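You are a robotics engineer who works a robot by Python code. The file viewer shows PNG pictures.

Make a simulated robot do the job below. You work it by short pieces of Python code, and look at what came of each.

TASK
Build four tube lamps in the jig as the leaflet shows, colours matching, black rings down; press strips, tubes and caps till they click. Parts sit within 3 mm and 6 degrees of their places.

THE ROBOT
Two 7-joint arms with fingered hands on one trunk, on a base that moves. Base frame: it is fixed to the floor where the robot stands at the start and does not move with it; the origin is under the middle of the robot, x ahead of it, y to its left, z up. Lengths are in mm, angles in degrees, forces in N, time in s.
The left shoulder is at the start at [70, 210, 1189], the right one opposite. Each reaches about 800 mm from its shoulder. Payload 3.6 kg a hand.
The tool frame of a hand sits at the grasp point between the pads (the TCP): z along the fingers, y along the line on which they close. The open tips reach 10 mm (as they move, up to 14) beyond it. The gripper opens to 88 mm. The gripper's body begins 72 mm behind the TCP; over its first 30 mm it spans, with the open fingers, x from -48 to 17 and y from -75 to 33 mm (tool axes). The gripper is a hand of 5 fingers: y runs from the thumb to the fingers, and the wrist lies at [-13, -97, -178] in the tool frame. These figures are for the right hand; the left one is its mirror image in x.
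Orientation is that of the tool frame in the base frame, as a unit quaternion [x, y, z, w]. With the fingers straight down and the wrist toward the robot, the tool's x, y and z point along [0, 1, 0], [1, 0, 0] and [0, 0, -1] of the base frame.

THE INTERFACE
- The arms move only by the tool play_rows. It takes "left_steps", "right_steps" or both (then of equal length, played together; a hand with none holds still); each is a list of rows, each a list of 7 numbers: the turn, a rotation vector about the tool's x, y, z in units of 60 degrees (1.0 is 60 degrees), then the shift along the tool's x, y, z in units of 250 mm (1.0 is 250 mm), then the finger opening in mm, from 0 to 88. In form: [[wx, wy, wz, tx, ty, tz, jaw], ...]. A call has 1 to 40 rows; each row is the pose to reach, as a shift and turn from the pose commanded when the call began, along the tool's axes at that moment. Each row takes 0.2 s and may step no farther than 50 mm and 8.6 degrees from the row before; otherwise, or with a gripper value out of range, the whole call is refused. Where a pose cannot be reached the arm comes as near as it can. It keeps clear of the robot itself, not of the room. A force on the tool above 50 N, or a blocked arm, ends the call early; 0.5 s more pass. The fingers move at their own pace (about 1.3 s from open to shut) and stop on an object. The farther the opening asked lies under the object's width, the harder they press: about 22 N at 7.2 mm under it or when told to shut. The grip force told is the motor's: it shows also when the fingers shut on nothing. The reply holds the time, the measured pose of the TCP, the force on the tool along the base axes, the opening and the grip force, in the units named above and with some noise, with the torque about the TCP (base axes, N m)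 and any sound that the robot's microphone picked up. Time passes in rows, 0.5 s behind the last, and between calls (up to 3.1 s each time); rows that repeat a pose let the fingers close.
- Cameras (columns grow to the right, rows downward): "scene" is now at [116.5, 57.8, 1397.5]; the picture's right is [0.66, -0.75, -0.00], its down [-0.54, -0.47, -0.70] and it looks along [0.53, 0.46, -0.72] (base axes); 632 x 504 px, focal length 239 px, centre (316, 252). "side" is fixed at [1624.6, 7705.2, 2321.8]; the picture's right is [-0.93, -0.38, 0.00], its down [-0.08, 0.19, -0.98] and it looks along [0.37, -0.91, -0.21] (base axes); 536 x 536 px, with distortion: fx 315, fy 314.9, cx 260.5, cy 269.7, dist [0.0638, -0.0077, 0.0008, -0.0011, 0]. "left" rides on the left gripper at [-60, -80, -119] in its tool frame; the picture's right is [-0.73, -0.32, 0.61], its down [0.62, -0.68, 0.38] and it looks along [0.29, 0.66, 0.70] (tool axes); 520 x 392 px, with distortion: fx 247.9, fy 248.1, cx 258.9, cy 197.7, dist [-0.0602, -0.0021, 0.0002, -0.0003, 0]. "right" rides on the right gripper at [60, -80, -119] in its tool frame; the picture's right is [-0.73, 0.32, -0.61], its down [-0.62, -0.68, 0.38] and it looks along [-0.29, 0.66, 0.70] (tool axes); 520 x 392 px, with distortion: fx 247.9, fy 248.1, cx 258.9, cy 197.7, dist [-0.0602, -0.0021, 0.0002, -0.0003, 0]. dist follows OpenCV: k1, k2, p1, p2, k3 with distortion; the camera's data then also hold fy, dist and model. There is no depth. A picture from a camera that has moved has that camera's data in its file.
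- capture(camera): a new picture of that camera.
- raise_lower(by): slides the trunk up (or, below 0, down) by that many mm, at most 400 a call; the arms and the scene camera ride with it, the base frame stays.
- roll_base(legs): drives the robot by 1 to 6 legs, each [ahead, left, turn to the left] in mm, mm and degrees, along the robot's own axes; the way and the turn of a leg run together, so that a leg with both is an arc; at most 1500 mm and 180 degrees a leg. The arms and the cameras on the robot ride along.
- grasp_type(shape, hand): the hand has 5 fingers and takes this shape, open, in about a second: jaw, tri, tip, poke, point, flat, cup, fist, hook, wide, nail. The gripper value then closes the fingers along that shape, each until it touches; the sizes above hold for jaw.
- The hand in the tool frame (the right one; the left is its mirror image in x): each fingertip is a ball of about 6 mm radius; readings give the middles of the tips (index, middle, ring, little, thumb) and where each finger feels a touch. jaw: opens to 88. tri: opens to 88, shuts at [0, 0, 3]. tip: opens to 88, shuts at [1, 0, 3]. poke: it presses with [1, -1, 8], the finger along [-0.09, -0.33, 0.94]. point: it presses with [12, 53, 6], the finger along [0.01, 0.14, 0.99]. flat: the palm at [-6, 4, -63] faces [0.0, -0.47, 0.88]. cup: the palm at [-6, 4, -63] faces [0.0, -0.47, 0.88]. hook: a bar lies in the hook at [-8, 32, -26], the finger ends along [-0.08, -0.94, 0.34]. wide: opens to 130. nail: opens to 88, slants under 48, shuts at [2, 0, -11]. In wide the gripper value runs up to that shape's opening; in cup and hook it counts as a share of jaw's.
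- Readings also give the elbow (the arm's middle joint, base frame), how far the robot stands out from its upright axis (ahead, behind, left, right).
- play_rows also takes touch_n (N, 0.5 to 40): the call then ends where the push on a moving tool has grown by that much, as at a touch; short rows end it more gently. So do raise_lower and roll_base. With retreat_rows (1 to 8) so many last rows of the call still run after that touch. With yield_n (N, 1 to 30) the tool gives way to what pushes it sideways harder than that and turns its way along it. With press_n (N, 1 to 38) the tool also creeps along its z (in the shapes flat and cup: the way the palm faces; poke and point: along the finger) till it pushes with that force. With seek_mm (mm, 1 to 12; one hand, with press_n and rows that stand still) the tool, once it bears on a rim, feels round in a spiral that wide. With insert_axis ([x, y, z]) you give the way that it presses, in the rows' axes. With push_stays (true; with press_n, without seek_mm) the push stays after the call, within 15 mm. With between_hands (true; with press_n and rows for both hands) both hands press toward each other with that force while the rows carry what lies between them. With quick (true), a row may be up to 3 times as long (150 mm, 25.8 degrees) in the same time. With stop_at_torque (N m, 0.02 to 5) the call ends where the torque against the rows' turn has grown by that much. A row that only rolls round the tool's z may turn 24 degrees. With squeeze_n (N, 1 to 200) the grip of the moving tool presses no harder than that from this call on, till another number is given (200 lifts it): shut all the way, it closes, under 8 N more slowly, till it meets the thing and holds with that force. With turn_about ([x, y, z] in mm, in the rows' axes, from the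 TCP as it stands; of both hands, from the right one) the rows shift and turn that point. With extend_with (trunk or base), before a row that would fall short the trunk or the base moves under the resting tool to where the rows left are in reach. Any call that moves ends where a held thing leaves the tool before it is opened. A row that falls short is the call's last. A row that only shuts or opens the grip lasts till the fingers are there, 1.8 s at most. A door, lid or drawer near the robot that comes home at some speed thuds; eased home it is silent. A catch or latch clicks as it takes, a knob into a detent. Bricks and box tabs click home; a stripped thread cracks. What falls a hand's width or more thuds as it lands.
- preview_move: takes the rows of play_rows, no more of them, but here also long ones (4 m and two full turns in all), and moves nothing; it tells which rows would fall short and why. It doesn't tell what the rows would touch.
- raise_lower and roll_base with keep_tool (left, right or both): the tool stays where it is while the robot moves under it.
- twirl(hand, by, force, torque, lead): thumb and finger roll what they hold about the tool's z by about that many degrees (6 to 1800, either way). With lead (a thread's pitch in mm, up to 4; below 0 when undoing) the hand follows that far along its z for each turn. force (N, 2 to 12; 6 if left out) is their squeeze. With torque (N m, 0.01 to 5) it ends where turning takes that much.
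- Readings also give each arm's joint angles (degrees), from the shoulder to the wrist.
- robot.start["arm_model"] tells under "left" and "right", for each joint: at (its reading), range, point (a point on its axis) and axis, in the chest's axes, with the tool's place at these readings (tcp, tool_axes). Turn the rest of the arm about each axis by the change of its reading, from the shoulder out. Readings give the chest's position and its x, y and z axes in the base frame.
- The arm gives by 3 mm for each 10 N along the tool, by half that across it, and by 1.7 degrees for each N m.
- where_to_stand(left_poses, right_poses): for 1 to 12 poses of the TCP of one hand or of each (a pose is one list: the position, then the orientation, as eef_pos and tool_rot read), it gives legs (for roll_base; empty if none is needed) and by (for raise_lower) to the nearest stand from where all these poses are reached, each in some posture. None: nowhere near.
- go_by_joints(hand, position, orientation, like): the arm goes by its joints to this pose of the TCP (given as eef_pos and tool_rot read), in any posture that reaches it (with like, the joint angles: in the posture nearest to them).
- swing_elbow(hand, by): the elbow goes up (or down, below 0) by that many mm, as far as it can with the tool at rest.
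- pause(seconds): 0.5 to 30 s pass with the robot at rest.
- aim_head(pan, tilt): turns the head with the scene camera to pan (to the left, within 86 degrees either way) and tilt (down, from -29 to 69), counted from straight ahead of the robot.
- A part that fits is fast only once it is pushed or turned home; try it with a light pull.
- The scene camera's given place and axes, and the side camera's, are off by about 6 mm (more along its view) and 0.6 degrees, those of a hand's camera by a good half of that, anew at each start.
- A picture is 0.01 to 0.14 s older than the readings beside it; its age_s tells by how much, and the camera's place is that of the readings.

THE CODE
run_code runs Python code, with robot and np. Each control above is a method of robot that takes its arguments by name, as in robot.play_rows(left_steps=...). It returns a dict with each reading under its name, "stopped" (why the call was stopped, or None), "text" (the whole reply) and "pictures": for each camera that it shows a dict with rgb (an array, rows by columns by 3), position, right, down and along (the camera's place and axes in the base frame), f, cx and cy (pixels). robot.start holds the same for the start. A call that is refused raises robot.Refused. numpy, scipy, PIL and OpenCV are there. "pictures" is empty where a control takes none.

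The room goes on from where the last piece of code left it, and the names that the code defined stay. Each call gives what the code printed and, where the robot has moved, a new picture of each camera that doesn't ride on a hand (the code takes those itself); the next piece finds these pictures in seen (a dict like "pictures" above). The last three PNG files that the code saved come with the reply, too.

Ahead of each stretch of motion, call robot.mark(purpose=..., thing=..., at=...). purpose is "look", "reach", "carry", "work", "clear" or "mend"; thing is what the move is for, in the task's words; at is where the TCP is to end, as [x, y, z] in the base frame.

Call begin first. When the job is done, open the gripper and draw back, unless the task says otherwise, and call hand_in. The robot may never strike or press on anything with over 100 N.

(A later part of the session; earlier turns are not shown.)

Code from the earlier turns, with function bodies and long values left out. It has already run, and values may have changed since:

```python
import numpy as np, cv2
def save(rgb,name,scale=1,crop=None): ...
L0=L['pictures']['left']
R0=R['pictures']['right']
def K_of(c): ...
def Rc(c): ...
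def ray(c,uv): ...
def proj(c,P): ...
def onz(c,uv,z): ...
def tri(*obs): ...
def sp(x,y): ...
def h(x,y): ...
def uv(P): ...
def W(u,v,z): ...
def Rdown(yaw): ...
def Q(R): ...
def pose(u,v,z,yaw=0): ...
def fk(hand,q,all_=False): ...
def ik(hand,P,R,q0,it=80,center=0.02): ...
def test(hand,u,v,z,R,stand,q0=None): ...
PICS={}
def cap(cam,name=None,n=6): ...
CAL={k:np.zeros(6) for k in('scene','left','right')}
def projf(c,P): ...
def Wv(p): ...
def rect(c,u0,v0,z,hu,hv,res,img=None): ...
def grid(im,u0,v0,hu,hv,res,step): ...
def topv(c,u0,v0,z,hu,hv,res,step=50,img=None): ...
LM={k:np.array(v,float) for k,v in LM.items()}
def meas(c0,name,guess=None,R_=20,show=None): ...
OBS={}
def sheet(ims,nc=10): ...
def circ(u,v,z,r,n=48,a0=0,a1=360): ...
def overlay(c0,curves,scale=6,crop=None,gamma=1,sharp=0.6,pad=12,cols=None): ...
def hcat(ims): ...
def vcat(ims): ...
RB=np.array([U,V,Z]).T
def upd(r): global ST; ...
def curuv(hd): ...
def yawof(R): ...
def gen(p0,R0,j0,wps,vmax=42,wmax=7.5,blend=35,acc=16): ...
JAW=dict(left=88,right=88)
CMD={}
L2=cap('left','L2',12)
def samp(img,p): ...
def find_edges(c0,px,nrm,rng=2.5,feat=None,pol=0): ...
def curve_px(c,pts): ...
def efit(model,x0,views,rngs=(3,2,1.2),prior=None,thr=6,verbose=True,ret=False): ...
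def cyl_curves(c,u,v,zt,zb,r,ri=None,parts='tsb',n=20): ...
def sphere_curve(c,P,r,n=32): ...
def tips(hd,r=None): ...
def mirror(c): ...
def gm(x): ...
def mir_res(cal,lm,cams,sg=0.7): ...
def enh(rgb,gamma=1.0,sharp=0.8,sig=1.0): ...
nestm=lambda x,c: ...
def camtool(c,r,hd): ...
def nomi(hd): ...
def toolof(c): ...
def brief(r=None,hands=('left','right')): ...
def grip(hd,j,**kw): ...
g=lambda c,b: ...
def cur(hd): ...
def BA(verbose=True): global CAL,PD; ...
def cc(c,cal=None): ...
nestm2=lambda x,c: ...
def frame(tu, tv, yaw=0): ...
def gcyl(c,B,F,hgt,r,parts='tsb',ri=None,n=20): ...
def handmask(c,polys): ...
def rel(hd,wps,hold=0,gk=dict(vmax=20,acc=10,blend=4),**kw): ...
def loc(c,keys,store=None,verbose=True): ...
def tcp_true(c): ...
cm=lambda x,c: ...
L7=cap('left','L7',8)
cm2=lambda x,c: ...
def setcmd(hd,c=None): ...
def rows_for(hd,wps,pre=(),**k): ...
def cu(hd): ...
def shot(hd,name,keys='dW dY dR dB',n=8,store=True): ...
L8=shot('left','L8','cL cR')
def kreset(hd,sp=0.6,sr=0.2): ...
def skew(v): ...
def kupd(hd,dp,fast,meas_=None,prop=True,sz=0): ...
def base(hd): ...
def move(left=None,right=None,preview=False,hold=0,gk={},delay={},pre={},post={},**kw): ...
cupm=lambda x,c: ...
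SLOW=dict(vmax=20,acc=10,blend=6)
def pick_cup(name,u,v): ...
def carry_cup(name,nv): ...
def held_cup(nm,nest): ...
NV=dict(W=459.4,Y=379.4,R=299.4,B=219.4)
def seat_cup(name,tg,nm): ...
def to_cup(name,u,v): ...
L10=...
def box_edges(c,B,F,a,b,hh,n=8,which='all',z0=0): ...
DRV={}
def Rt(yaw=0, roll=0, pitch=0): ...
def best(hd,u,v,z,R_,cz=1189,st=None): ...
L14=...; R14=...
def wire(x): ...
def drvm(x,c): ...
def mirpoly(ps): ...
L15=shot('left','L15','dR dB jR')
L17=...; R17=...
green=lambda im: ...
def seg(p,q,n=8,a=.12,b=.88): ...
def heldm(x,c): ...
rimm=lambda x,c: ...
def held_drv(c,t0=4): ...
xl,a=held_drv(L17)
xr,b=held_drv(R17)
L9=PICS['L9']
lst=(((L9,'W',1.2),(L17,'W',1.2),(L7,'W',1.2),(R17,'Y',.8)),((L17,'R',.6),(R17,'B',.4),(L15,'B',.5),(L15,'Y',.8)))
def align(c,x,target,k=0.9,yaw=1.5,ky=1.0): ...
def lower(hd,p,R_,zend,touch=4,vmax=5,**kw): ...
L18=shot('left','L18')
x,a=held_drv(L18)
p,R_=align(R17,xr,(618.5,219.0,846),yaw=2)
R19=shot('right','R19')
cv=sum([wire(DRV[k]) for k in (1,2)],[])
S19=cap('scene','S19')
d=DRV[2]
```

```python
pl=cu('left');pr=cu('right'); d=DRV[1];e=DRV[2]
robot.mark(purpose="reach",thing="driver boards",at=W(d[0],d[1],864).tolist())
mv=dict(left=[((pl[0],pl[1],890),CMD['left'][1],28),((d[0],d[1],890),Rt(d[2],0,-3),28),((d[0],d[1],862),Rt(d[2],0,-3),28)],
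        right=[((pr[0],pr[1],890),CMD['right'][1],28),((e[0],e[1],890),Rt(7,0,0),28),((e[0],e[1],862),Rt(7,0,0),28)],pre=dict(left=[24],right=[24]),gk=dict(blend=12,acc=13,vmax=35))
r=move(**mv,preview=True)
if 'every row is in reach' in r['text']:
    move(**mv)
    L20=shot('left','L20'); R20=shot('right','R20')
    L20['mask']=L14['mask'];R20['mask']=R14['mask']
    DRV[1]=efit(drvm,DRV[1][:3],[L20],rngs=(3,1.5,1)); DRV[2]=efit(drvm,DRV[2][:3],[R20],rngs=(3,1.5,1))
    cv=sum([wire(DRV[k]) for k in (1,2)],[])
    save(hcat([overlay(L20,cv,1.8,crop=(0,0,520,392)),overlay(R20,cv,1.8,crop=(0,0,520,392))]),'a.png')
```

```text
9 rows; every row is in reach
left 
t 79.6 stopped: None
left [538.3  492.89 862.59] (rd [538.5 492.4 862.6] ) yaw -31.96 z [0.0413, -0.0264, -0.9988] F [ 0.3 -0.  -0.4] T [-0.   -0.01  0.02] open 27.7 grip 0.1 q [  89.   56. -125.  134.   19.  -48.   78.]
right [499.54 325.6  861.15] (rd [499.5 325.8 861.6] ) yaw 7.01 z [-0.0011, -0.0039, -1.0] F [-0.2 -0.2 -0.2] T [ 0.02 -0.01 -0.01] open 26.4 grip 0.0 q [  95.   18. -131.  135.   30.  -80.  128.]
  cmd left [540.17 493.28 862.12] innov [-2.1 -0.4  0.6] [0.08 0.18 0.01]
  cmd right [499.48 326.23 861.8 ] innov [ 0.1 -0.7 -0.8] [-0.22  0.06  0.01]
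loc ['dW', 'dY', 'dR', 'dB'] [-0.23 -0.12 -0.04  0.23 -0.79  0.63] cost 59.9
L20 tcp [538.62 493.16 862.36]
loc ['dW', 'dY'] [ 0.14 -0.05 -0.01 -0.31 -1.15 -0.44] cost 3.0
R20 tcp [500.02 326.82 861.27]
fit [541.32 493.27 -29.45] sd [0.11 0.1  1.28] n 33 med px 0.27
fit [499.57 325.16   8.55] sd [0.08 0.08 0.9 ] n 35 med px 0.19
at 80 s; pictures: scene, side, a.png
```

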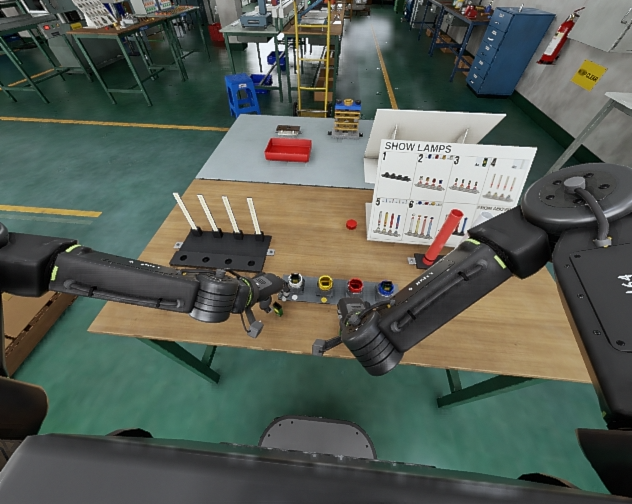

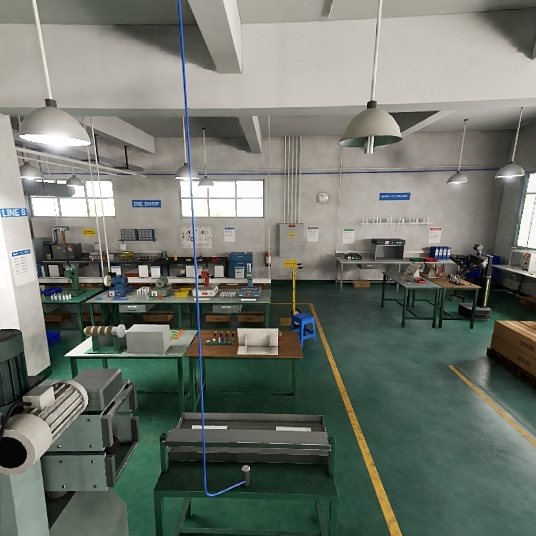

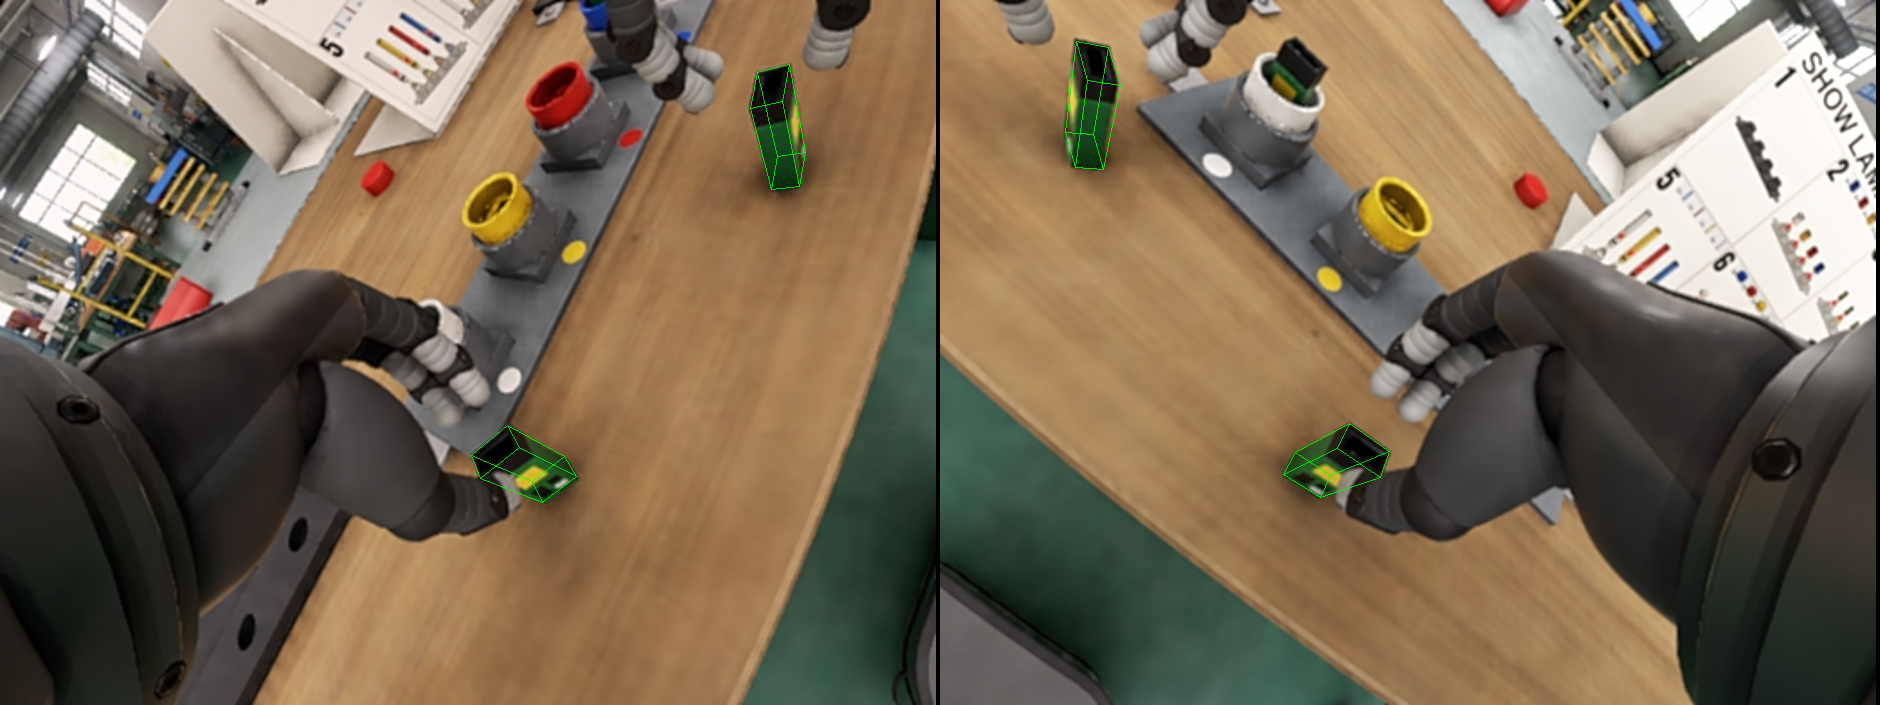

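```python
OBS.pop(('L20','dB')); loc(L20,'dW dY dR','L20')
DRV[1]=efit(drvm,DRV[1],[L20,R20],rngs=(2,1.5,1)); DRV[2]=efit(drvm,DRV[2],[L20,R20],rngs=(2,1.5,1))
d=DRV[1];e=DRV[2]
def off(d,k): return d[0]+k*np.cos(np.radians(d[2])),d[1]+k*np.sin(np.radians(d[2]))
robot.mark(purpose="reach",thing="driver boards",at=W(d[0],d[1],842).tolist())
mv=dict(left=[((*off(d,-1.2),842.3),Rt(d[2],0,-3),24)],right=[((*off(e,-0.8),842.3),Rt(e[2],0,1),24)],gk=SLOW,post=dict(left=[3],right=[3]))
r=move(**mv,preview=True)
if 'every row is in reach' in r['text']: move(**mv,squeeze_n=12)
```

```text
loc ['dW', 'dY', 'dR'] [-0.   -0.02  0.03 -0.33  0.17 -0.02] cost 0.5
fit [541.09 493.87 -33.06] sd [0.09 0.06 0.51] n 73 med px 0.31
fit [499.54 325.11   9.83] sd [0.06 0.08 0.44] n 76 med px 0.27
4 rows; every row is in reach
left 
t 82.2 stopped: None
left [538.35 494.29 842.01] (rd [538.4 493.5 841.7] ) yaw -33.09 z [0.0414, -0.0281, -0.9987] F [-1.1 -0.6  0.5] T [-0.02 -0.    0.02] open 9.1 grip 12.3 q [  86.   55. -125.  132.   16.  -46.   78.]
right [499.9  324.51 842.15] (rd [498.9 324.4 841.7] ) yaw 9.94 z [-0.0174, -0.0079, -0.9998] F [-0.5 -0.2 -0.9] T [ 0.02 -0.02  0.01] open 8.4 grip 11.7 q [  94.   18. -133.  134.   28.  -77.  127.]
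  > left_touch: [[-7.7, 6.5, 3.4], [5.6, 4.9, 3.4], -, -, [0.2, -6.3, 2.5]]
  > right_touch: [[7.2, 6.3, 3.7], [-6.9, 6.0, 3.3], -, -, [-0.2, -5.3, 2.0]]
  cmd left [539.42 494.44 842.19] innov [-1.7 -0.2 -0.3] [ 0.03  0.14 -0.03]
  cmd right [499.24 324.75 842.18] innov [ 1.1 -0.5 -0.2] [-0.28  0.01  0.12]
at 82 s; pictures: scene, side
```

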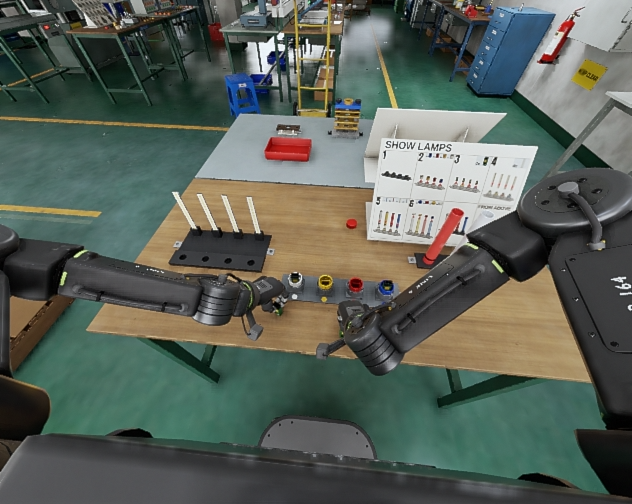

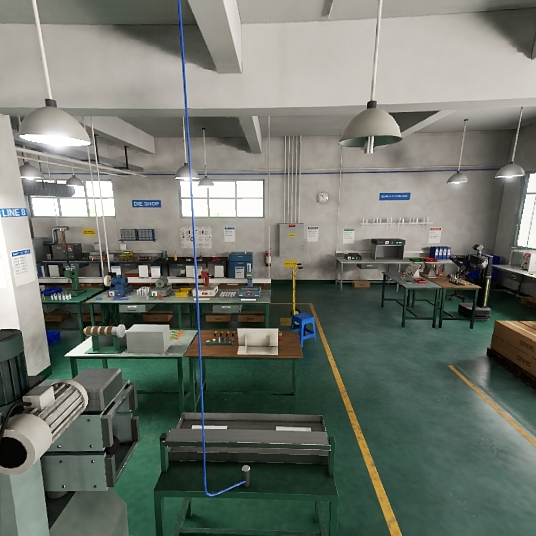

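```python
pr=cu('right')
robot.mark(purpose="carry",thing="driver board into the red cup",at=W(616.5,299.2,900).tolist())
mv=dict(right=[((pr[0],pr[1],914),CMD['right'][1],None),((616.5,299.2,914),Rt(0,0,-3),None),((616.5,299.2,900),Rt(0,0,-3),None)],gk=dict(blend=[22,12],acc=13,vmax=36))
r=move(**mv,preview=True)
if 'every row is in reach' in r['text']:
    move(**mv); R21=shot('right','R21'); xr,a=held_drv(R21); save(hcat([a,cv2.resize(enh(R21['rgb']),None,fx=1.8,fy=1.8)]),'a.png')
```

```text
8 rows; every row is in reach
right 
t 84.4 stopped: None
right [616.7  298.12 900.18] (rd [617.8 297.8 900.5] ) yaw 0.22 z [0.0531, -0.0027, -0.9986] F [ 0.9 -0.3  0. ] T [ 0.02  0.02 -0.03] open 8.3 grip 11.9 q [ 106.   24. -131.  122.   40.  -66.  119.]
  > left_touch: [[-8.2, 5.5, 2.4], [5.4, 4.9, 2.9], -, -, [0.1, -7.3, 2.6]]
  > right_touch: [[7.4, 6.0, 3.4], [-7.2, 5.8, 2.4], -, -, [-1.5, -5.9, 1.9]]
  cmd right [616.51 299.13 900.03] innov [ 0.2 -1.1  0.2] [-0.17 -0.04  0.21]
loc ['dY', 'dR', 'dB'] [ 0.13 -0.05 -0.07 -0.32 -0.34  0.4 ] cost 1.9
R21 tcp [616.3  299.03 899.59]
fit [616.67 298.48 855.61   3.37  -0.86   4.39] sd [0.22 0.15 0.4  0.28 0.24 0.71] n 55 med px 0.10
bottom-tcp [  0.37  -0.55 -43.98] top-tcp [ 3.09 -1.24  2.24] cmd [616.51 299.13 900.03]
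at 84 s; pictures: scene, side, a.png
```

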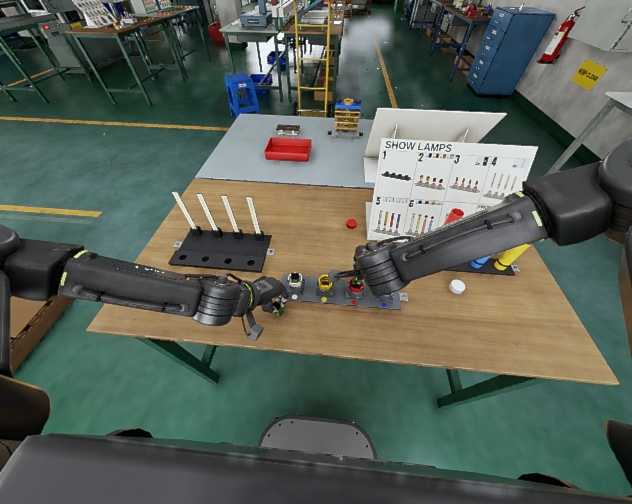

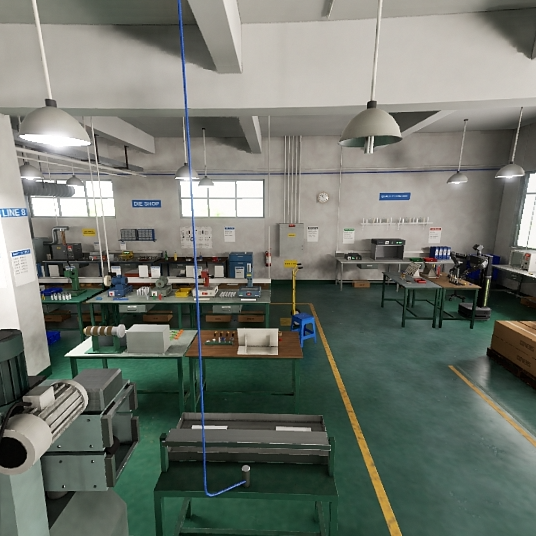

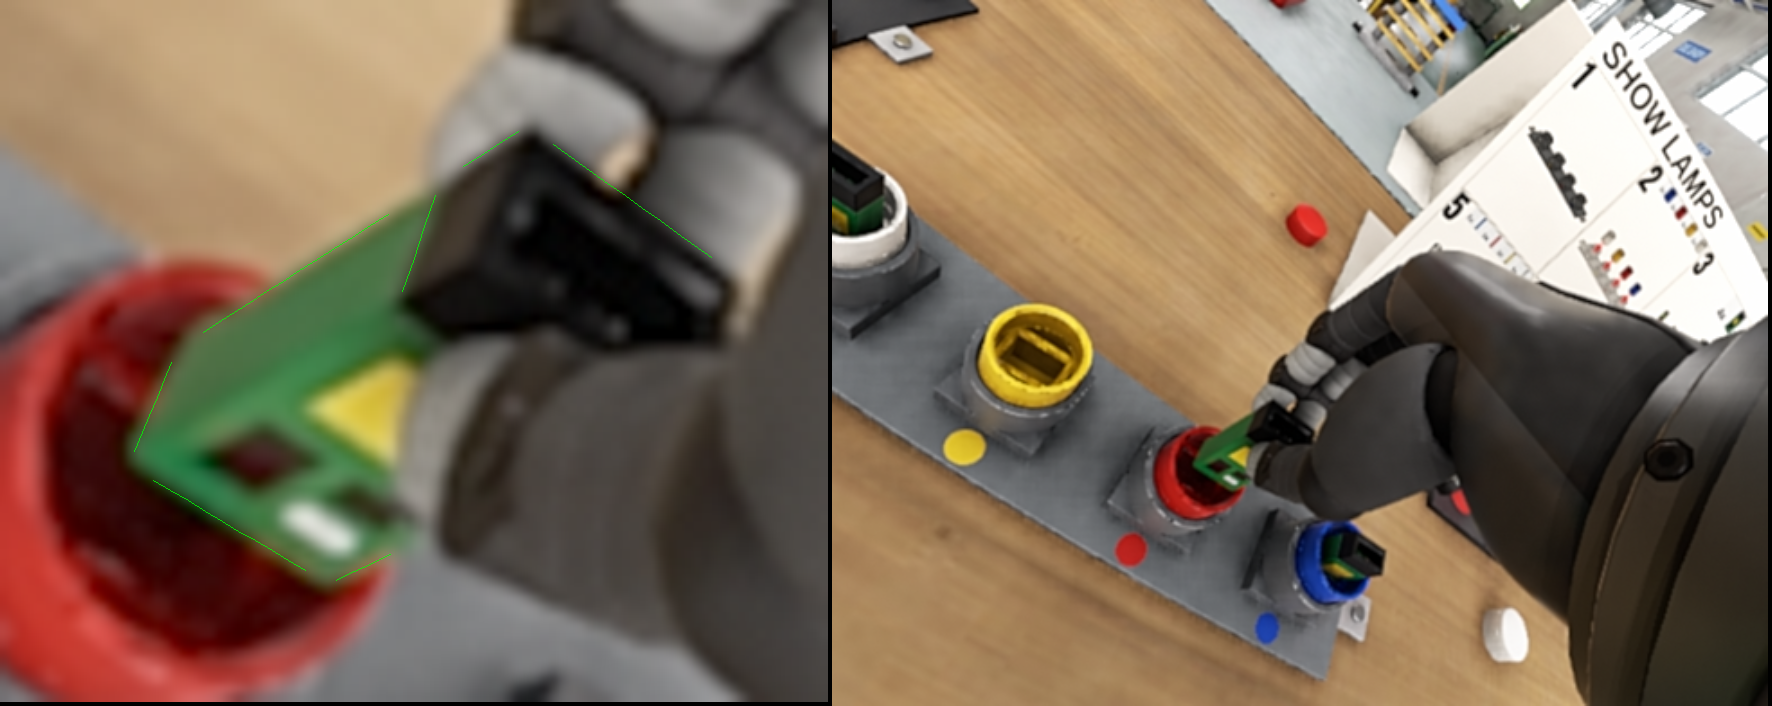

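```python
p,R_=align(R21,xr,(618.5,299.0,846),k=0.75,yaw=1.5,ky=0.7); print(p)
robot.mark(purpose="carry",thing="driver board into the red cup",at=W(p[0],p[1],861).tolist())
lower('right',p,R_,857)
for n in('L10','L12','L13','L14','L15','L16'):
    for k in('jR','jL','cL','cR'):
        pass
BA(False); print(CAL); print({k:v.round(1).tolist() for k,v in LM.items()})
TUBE={};ims=[]
tubem=lambda x,c: cyl_curves(c,x[0],x[1],x[2],x[3],x[4],n=24)
for k,v0,vs in(('R',76,'L0 S1 L14 L13 R0'),('W',6,'L0 S1 R0 R2'),('B',-64,'L0 S1 R0'),('Y',-134,'L0 S1 R0')):
    x=efit(tubem,[747.8,v0,997,803,14.3],[PICS[n] for n in vs.split()],rngs=(3,2,1.2)); TUBE[k]=x
cv=lambda c: sum([[p for p,o in tubem(TUBE[k],cc(c))] for k in TUBE],[])
save(hcat([overlay(c,cv(c),4) for c in(R0,L0)]),'a.png')
def stripm(x,c):
    B=np.array([x[0],x[1],832]); F=frame(x[4],x[5],0); w=x[3]; H=x[2]-832
    return [(p@F.T+B,{}) for p in(seg([0,w,0],[0,w,H],14,.05,.95),seg([0,-w,0],[0,-w,H],14,.05,.95),seg([0,w,H],[0,-w,H],5,.2,.8))]
STR={}
for k,v0,vs in((1,814,'L1 L8 S1'),(2,744,'L1 L8 L12 S1'),(3,674,'L1 L2 L3 R1'),(4,604,'L1 L2 L10 R1')):
    STR[k]=efit(stripm,[785,v0,972,6.5,0,0],[PICS[n] for n in vs.split()],rngs=(4,2,1.2))
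cv=lambda c: sum([[p for p,o in stripm(STR[k],cc(c))] for k in STR],[])
save(hcat([overlay(c,cv(c),3) for c in(L2,L8)]),'b.png')
```

```text
[616.32 300.18 889.91]
t 87.0 stopped: stopped in row 9 (right hand): the force on the tool changed by as much as was asked; the commanded pose now lies on the row's line, as far along as the tool got
right [616.46 300.33 861.98] (rd [616.5 300.3 862.4] ) yaw -1.65 z [0.0971, -0.0172, -0.9951] F [ 0.7 -1.   0.4] T [-0.02 -0.02  0.  ] open 8.4 grip 11.8 q [  99.   21. -132.  119.   32.  -70.  124.]
  > left_touch: [[-8.3, 6.2, 3.0], [6.6, 4.8, 3.1], -, -, [0.3, -6.9, 2.1]]
  > right_touch: [[6.5, 5.9, 2.9], [-6.6, 5.8, 2.9], -, -, [-0.8, -6.3, 2.0]]
  > stopped in row 9 (right hand): the force on the tool changed by as much as was asked; the commanded pose now lies on the row's line, as far along as the tool got
  cmd right [616.38 300.25 861.98] innov [ 0.1  0.2 -0. ] [0.05 0.03 0.04]
{'scene': array([-0.82,  0.26, -0.15, -1.49,  2.06,  5.01]), 'left': array([ 0.18,  0.19,  0.01,  0.3 , -0.72, -4.79]), 'right': array([-0.28,  0.09,  0.58,  3.95,  1.37,  1.45])}
{'dW': [587.0, 459.0, 805.3], 'dY': [587.1, 379.0, 805.3], 'dR': [587.1, 299.0, 805.3], 'dB': [587.1, 219.1, 805.3], 'jL': [617.7, 515.1, 803.5], 'jR': [617.8, 162.7, 803.5], 'cL': [736.7, 860.3, 803.5], 'cR': [737.4, 558.0, 803.4], 'tL': [746.9, 120.5, 803.5], 'tR': [747.3, -181.8, 803.5]}
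fit [ 747.02   74.39 1000.22  807.18   14.17] sd [0.19 0.1  0.21 0.18 0.08] n 270 med px 0.18
fit [748.79   4.35 997.46 805.87  15.03] sd [0.16 0.06 0.21 0.2  0.07] n 207 med px 0.12
fit [748.14 -65.72 999.94 806.54  14.46] sd [0.19 0.11 0.2  0.27 0.09] n 211 med px 0.19
fit [ 748.72 -135.85 1000.22  805.95   14.89] sd [0.21 0.16 0.27 0.3  0.1 ] n 180 med px 0.13
fit [785.81 814.66 972.33   6.97   0.51   0.17] sd [1.05 0.39 0.09 0.06 0.51 0.2 ] n 98 med px 0.15
fit [787.07 744.42 972.45   6.91  -0.23   0.05] sd [0.42 0.11 0.07 0.04 0.29 0.08] n 124 med px 0.17
fit [785.68 673.78 972.27   6.89   0.54   0.25] sd [0.34 0.14 0.06 0.04 0.2  0.08] n 128 med px 0.14
fit [785.61 603.76 973.07   6.88   0.21   0.1 ] sd [0.26 0.09 0.09 0.04 0.16 0.06] n 130 med px 0.14
at 87 s; pictures: scene, side, a.png, b.png
```

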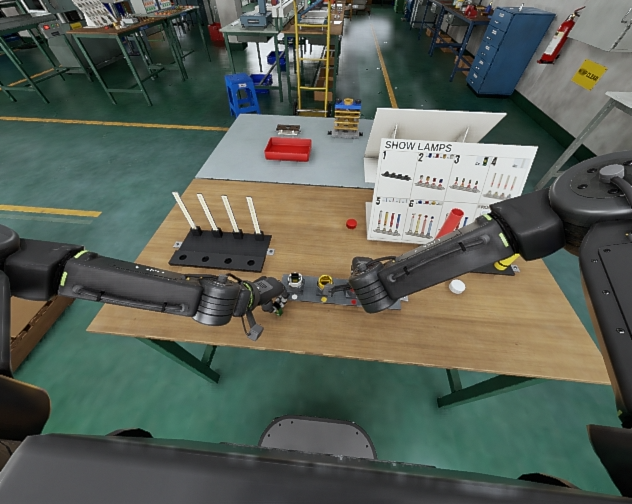

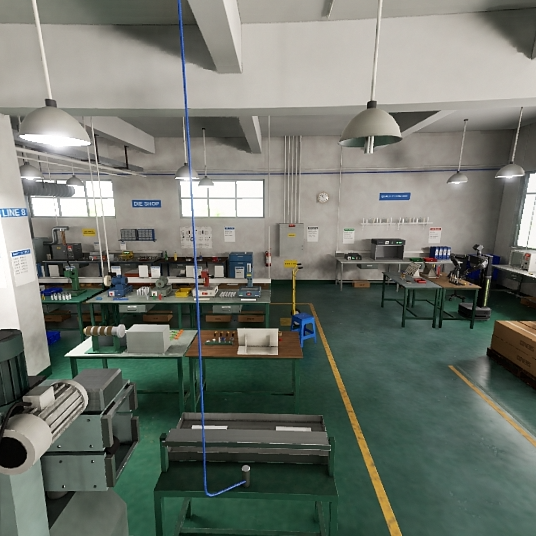

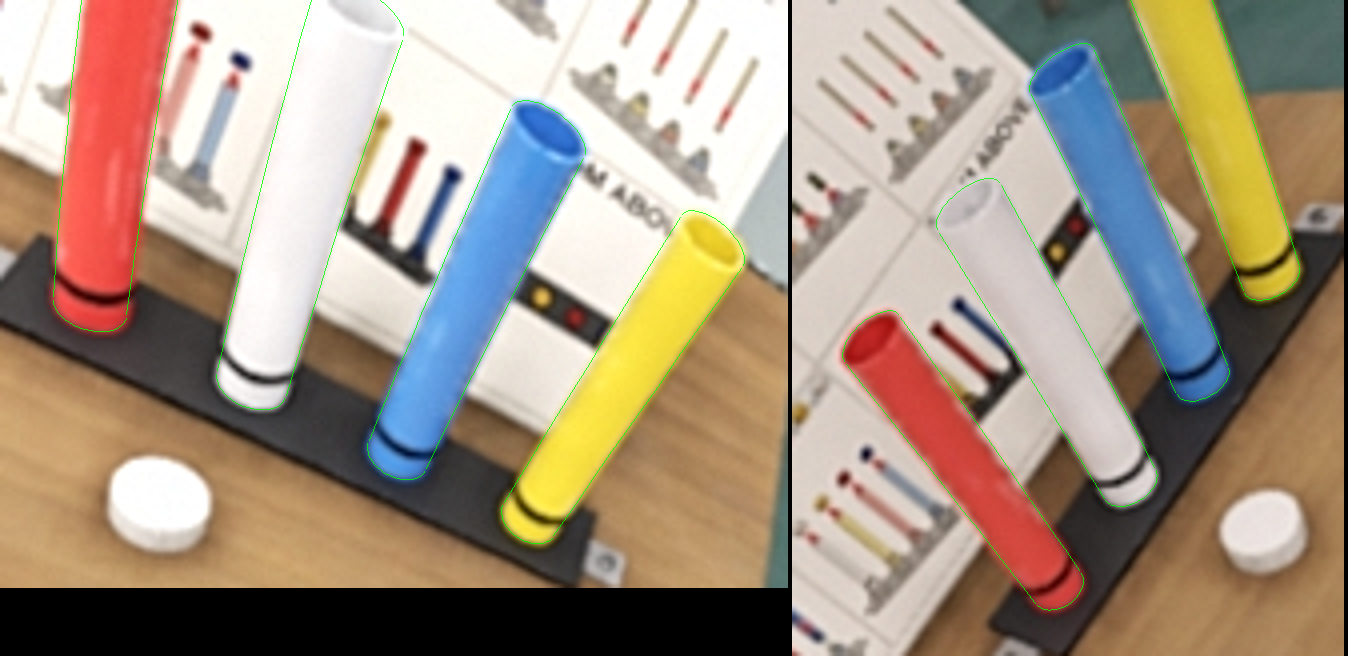

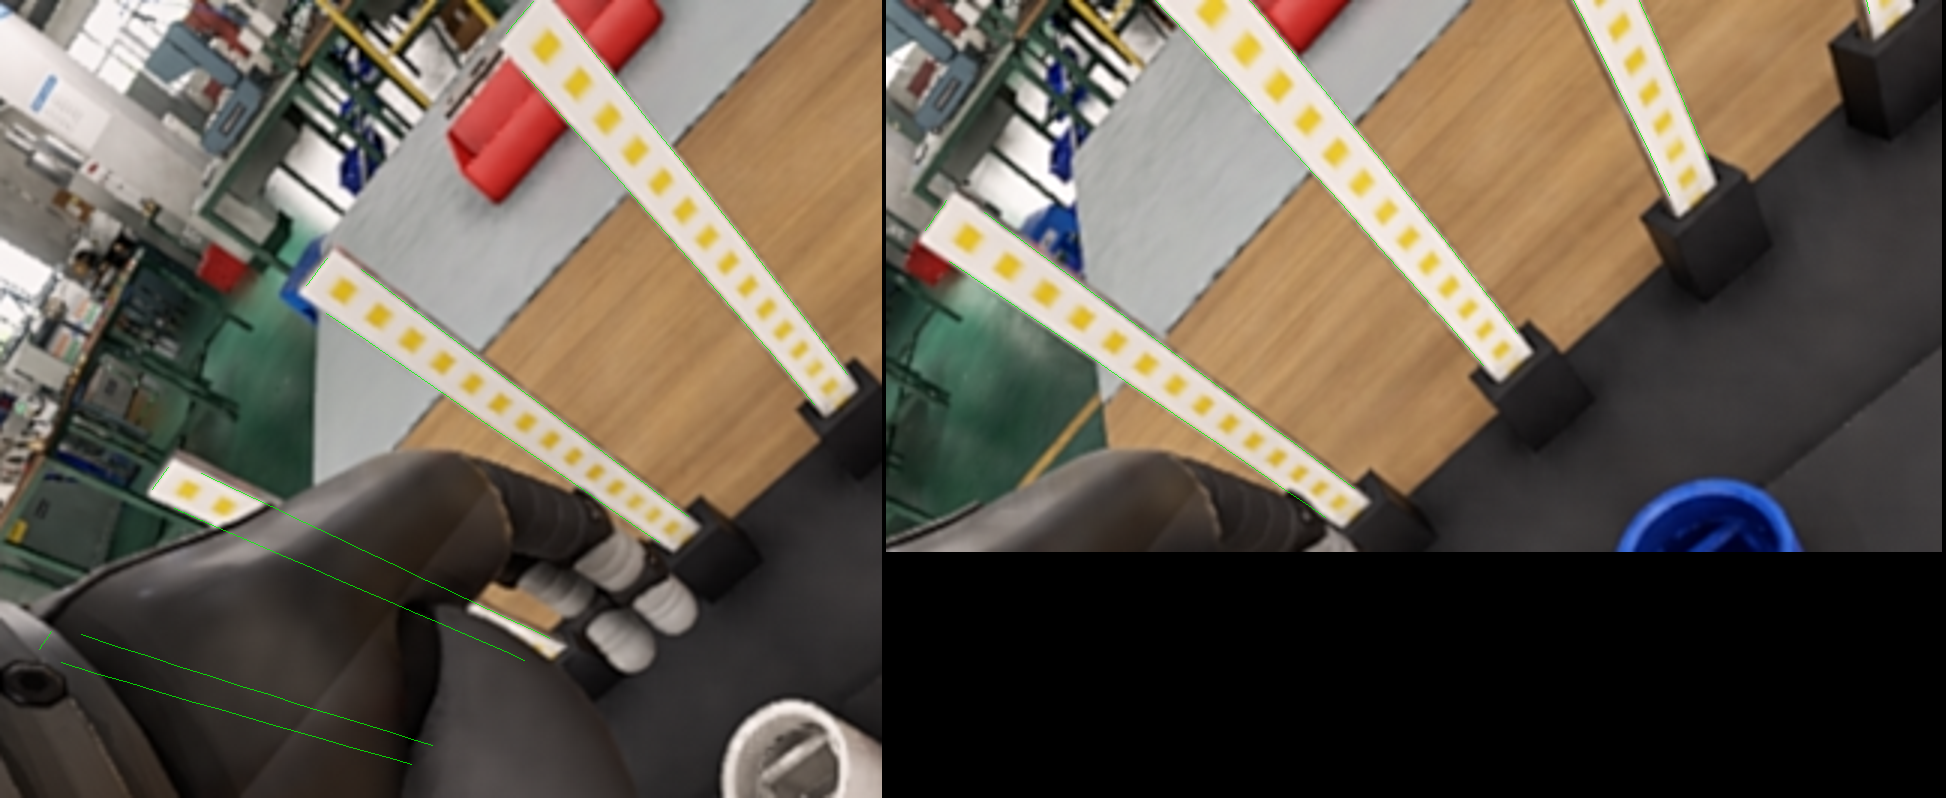

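```python
for k in'YR': print(k,efit(rimm,[617.8,NV[k],850.5],[L17,R17,L20],rngs=(2,1.2)))
NU=617.8; NV=dict(W=458.7,Y=378.7,R=298.7,B=218.7)
def held_drv(c,t0=4):
    t,R_=tcp_true(c); pit=np.degrees(np.arcsin(-R_[0,2])); B=t+R_@[0,-42.3*np.sin(np.radians(t0))+0.8,42.3]
    x0=[*B,t0+pit,0,yawof(RB@R_)]
    x=efit(heldm,x0,[c],prior=[3,3,.4,4,3,1.5],rngs=(3.5,2,1.5,1))
    F=frame(x[3],x[4],x[5]); print('bottom-tcp',x[:3]-t,'top-tcp',x[:3]+F@[0,0,46.3]-t,'cmd',cu(c['cam']))
    return x,overlay(c,[p for p,o in heldm(x,cc(c))],9,pad=14,gamma=.7)
pl=cu('left');pr=cu('right')
robot.mark(purpose="carry",thing="driver board into the yellow cup",at=W(616.5,379,900).tolist())
mv=dict(left=[((pl[0],pl[1],916),CMD['left'][1],None),((616,379,916),Rt(2,0,-4),None),((616,379,900),Rt(2,0,-4),None)],
   right=[((pr[0],pr[1],900),CMD['right'][1],30),((680,170,1035),Rt(30),46),((747.5,74.4,1035),Rt(55),46)],pre=dict(right=[24]),delay=dict(left=4),gk=dict(blend=[20,25],acc=13))
r=move(**mv,preview=True)
if 'every row is in reach' in r['text']:
    move(**mv); L22=shot('left','L22'); R22=shot('right','R22'); xl,a=held_drv(L22); save(hcat([a,cv2.resize(enh(R22['rgb']),None,fx=2,fy=2)]),'a.png')
```

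```text
fit [618.07 378.63 850.2 ] sd [0.06 0.04 0.1 ] n 182 med px 0.26
Y [618.07 378.63 850.2 ]
fit [617.87 298.71 850.2 ] sd [0.05 0.04 0.07] n 196 med px 0.31
R [617.87 298.71 850.2 ]
14 rows; every row is in reach
left 
t 91.9 stopped: None
left [615.11 376.95 898.5 ] (rd [615.5 376.9 898.2] ) yaw 1.76 z [0.0721, 0.0043, -0.9974] F [-0.2  0.1 -0.7] T [-0.02 -0.    0.  ] open 8.6 grip 11.7 q [  97.   17. -121.  116.   41.  -75.  116.]
right [ 747.63   73.6  1033.07] (rd [ 747.8   74.1 1032.5] ) yaw 54.77 z [0.0032, 0.0068, -1.0] F [ 0.2 -0.1 -0.9] T [ 0.01  0.03 -0.02] open 45.9 grip 0.0 q [ 104.   55. -109.   75.  125.  -56.  -45.]
  > left_touch: [[-7.1, 5.9, 3.6], [6.4, 4.9, 2.9], -, -, [-0.1, -6.5, 1.8]]
  cmd left [615.85 378.74 899.79] innov [-0.9 -2.  -1.5] [ 0.12 -0.14 -0.23]
  cmd right [ 747.42   74.04 1034.38] innov [ 0.1 -0.8 -1.9] [ 0.39 -0.18 -0.23]
loc ['dW', 'dY', 'dR'] [ 0.01 -0.08 -0.03 -0.42 -0.03  1.2 ] cost 2.8
L22 tcp [615.72 377.81 898.44]
loc ['dW', 'dY', 'dR'] [-0.09  0.01 -0.06 -0.17  0.    0.28] cost 1.6
R22 tcp [ 747.57   72.99 1033.31]
fit [615.65 376.85 856.12   1.81   2.92   4.3 ] sd [0.2  0.15 0.38 0.28 0.23 0.75] n 55 med px 0.08
bottom-tcp [ -0.07  -0.96 -42.31] top-tcp [1.39 1.41 3.91] cmd [615.85 378.74 899.79]
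at 92 s; pictures: scene, side, a.png
```

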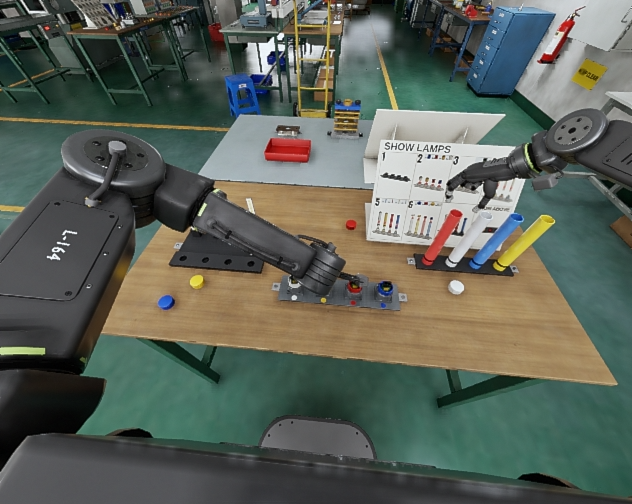

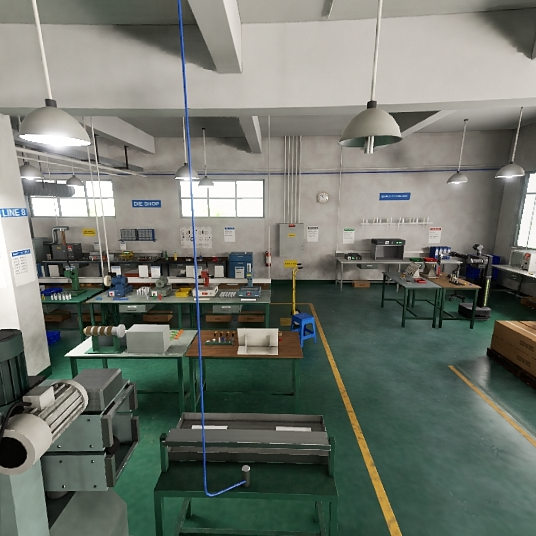

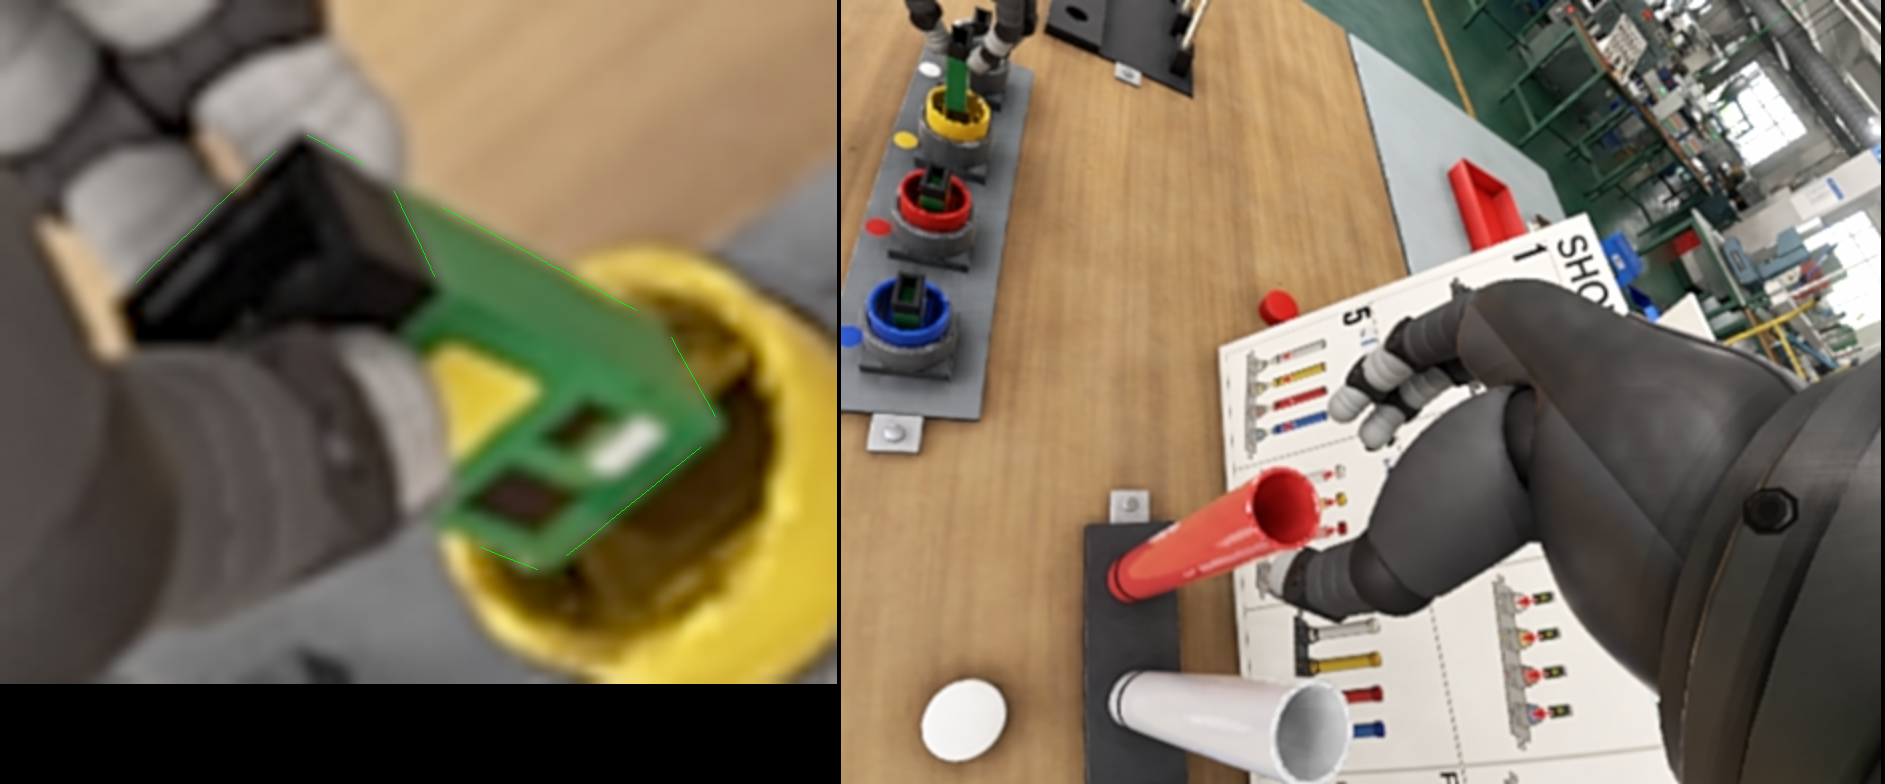

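```python
p,R_=align(L22,xl,(618.0,378.7,847),k=0.8,yaw=3.5); p2,R2_=align(L22,xl,(618.0,378.7,833),k=0.8,yaw=3.5); p3,R3_=align(L22,xl,(618.0,378.7,815),k=0.8,yaw=0); print(p,p3)
robot.mark(purpose="carry",thing="driver board into the yellow cup",at=W(p[0],p[1],861).tolist())
move(left=[(p,R_,None),(p2,R2_,None),(p3,R3_,None)],gk=dict(vmax=5,wmax=2.5,acc=5,blend=2),touch_n=4)
R23=shot('right','R23'); L23=shot('left','L23')
save(hcat([enh(R23['rgb'],.7)[0:220,0:130],enh(L23['rgb'],.7)[100:320,210:480]]),'a.png',4.5)
```

```text
[617.03 378.32 889.3 ] [616.96 378.4  857.3 ]
t 94.5 stopped: stopped in row 9 (left hand): the force on the tool changed by as much as was asked; the commanded pose now lies on the row's line, as far along as the tool got
left [616.86 378.77 861.46] (rd [616.4 378.4 861.8] ) yaw -2.03 z [0.0999, 0.0384, -0.9943] F [1.  1.2 1.7] T [0.   0.03 0.02] open 9.4 grip 11.9 q [  96.   14. -128.  114.   35.  -72.  119.]
  > left_touch: [[-6.2, 6.1, 1.4], [6.9, 5.5, 3.2], -, -, [0.8, -8.0, 2.2]]
  > stopped in row 9 (left hand): the force on the tool changed by as much as was asked; the commanded pose now lies on the row's line, as far along as the tool got
  cmd left [616.92 378.53 861.45] innov [-0.1  0.4 -0. ] [ 0.05  0.09 -0.12]
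loc ['dY', 'dR'] [-0.04  0.01 -0.06 -0.06  0.17  0.19] cost 0.6
R23 tcp [ 747.83   72.82 1033.16]
loc ['dW', 'dY', 'dR'] [-0.03  0.01 -0.03  0.3  -0.24 -0.59] cost 1.0
L23 tcp [616.87 378.63 861.32]
at 95 s; pictures: scene, side, a.png
```

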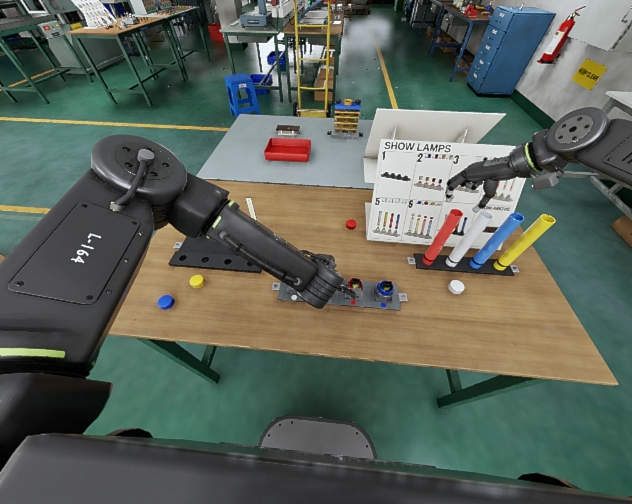

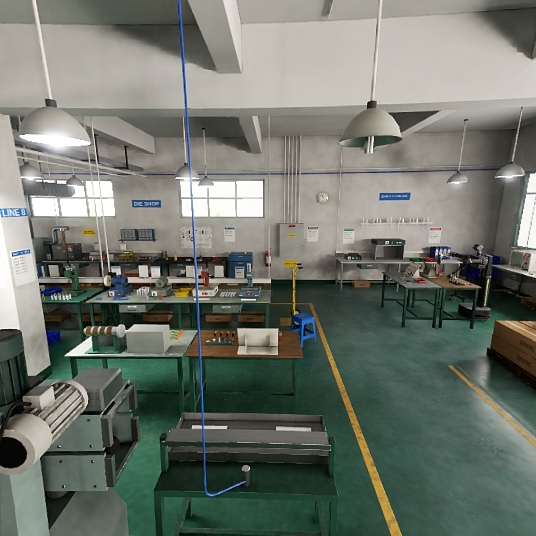

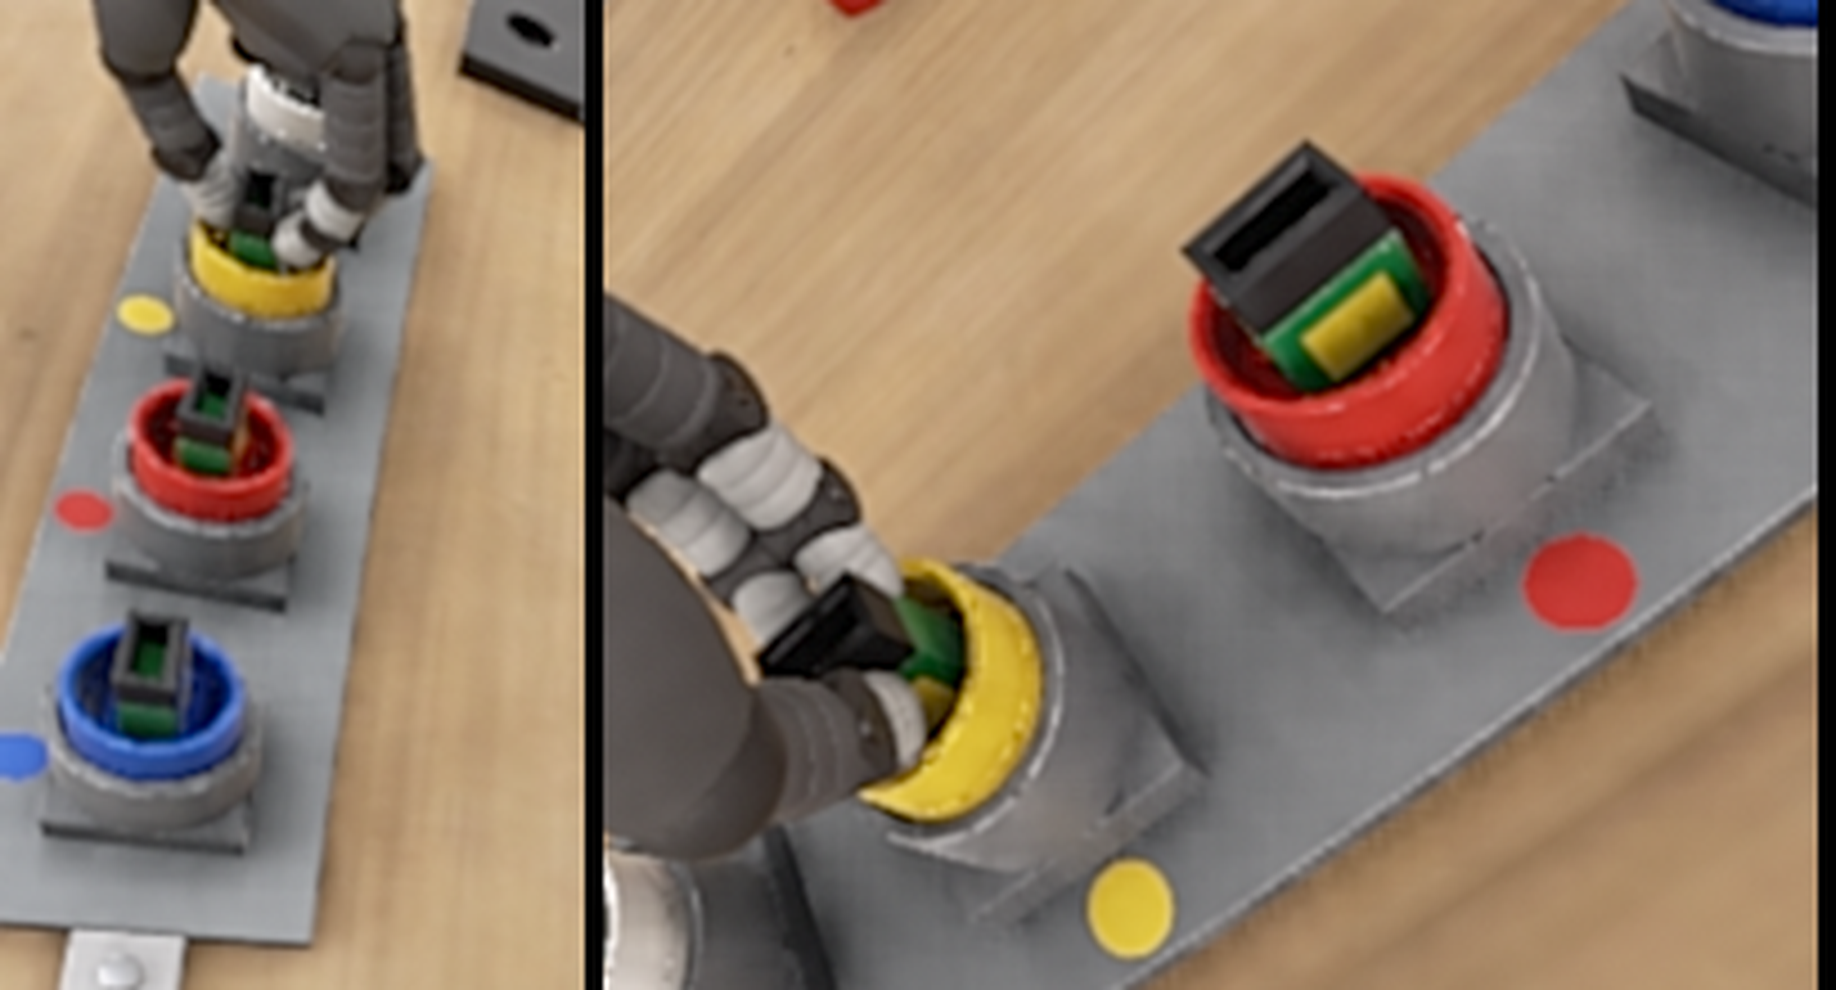

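```python
pl=cu('left')
robot.mark(purpose="reach",thing="LED strip",at=W(787,604,995).tolist())
mv=dict(left=[((pl[0],pl[1],905),CMD['left'][1],40),((735,535,1005),Rt(0,0,-2),80),((787,604,998),Rt(0,0,-2),86)],pre=dict(left=[24]),gk=dict(blend=[20,30],acc=13))
r=move(**mv,preview=True)
if 'every row is in reach' in r['text']:
    move(**mv)
    r=upd(robot.grasp_type(shape='tip',hand='left')); JAW['left']=r['left_opening']; print(r['left_fingertips'],r['left_opening'])
    kupd('left',None,False,prop=False)
    L24=shot('left','L24','cR jL dW dY'); R24=shot('right','R24')
    STR[4]=efit(stripm,STR[4],[L24,L2,L10],rngs=(2,1.2))
    save(hcat([overlay(L24,[p for p,o in stripm(STR[4],cc(L24))],2,crop=(0,0,520,392)),cv2.resize(enh(R24['rgb']),None,fx=2,fy=2)[:,:500]]),'a.png')
```

```text
12 rows; every row is in reach
left 
t 99.2 stopped: None
left [786.71 601.32 996.75] (rd [786.7 601.8 996.9] ) yaw -0.05 z [0.0375, 0.002, -0.9993] F [-0.5 -0.4 -0.1] T [-0.01  0.05  0.03] open 84.6 grip 0.0 q [ 110.   43. -124.   88.   71.  -44.   58.]
  cmd left [786.99 603.4  997.77] innov [-0.3 -2.7 -1.2] [ 0.12 -0.15 -0.04]
[[-0.5, 50.0, 2.8], [7.8, -1.8, -37.0], [21.1, -5.4, -47.2], [32.0, -6.5, -51.6], [0.5, -50.6, 0.9]] 78.5
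loc ['cR'] [ 0.02 -0.05  0.01 -0.28 -0.04  0.22] cost 0.4
L24 tcp [787.39 601.18 997.05]
loc ['dW', 'dY', 'dR'] [-0.04  0.05  0.02  0.15  0.25  0.04] cost 0.9
R24 tcp [ 747.6    74.75 1032.48]
fit [785.05 603.67 973.17   6.86   0.12   0.09] sd [0.28 0.11 0.08 0.04 0.14 0.07] n 97 med px 0.17
at 100 s; pictures: scene, side, a.png
```

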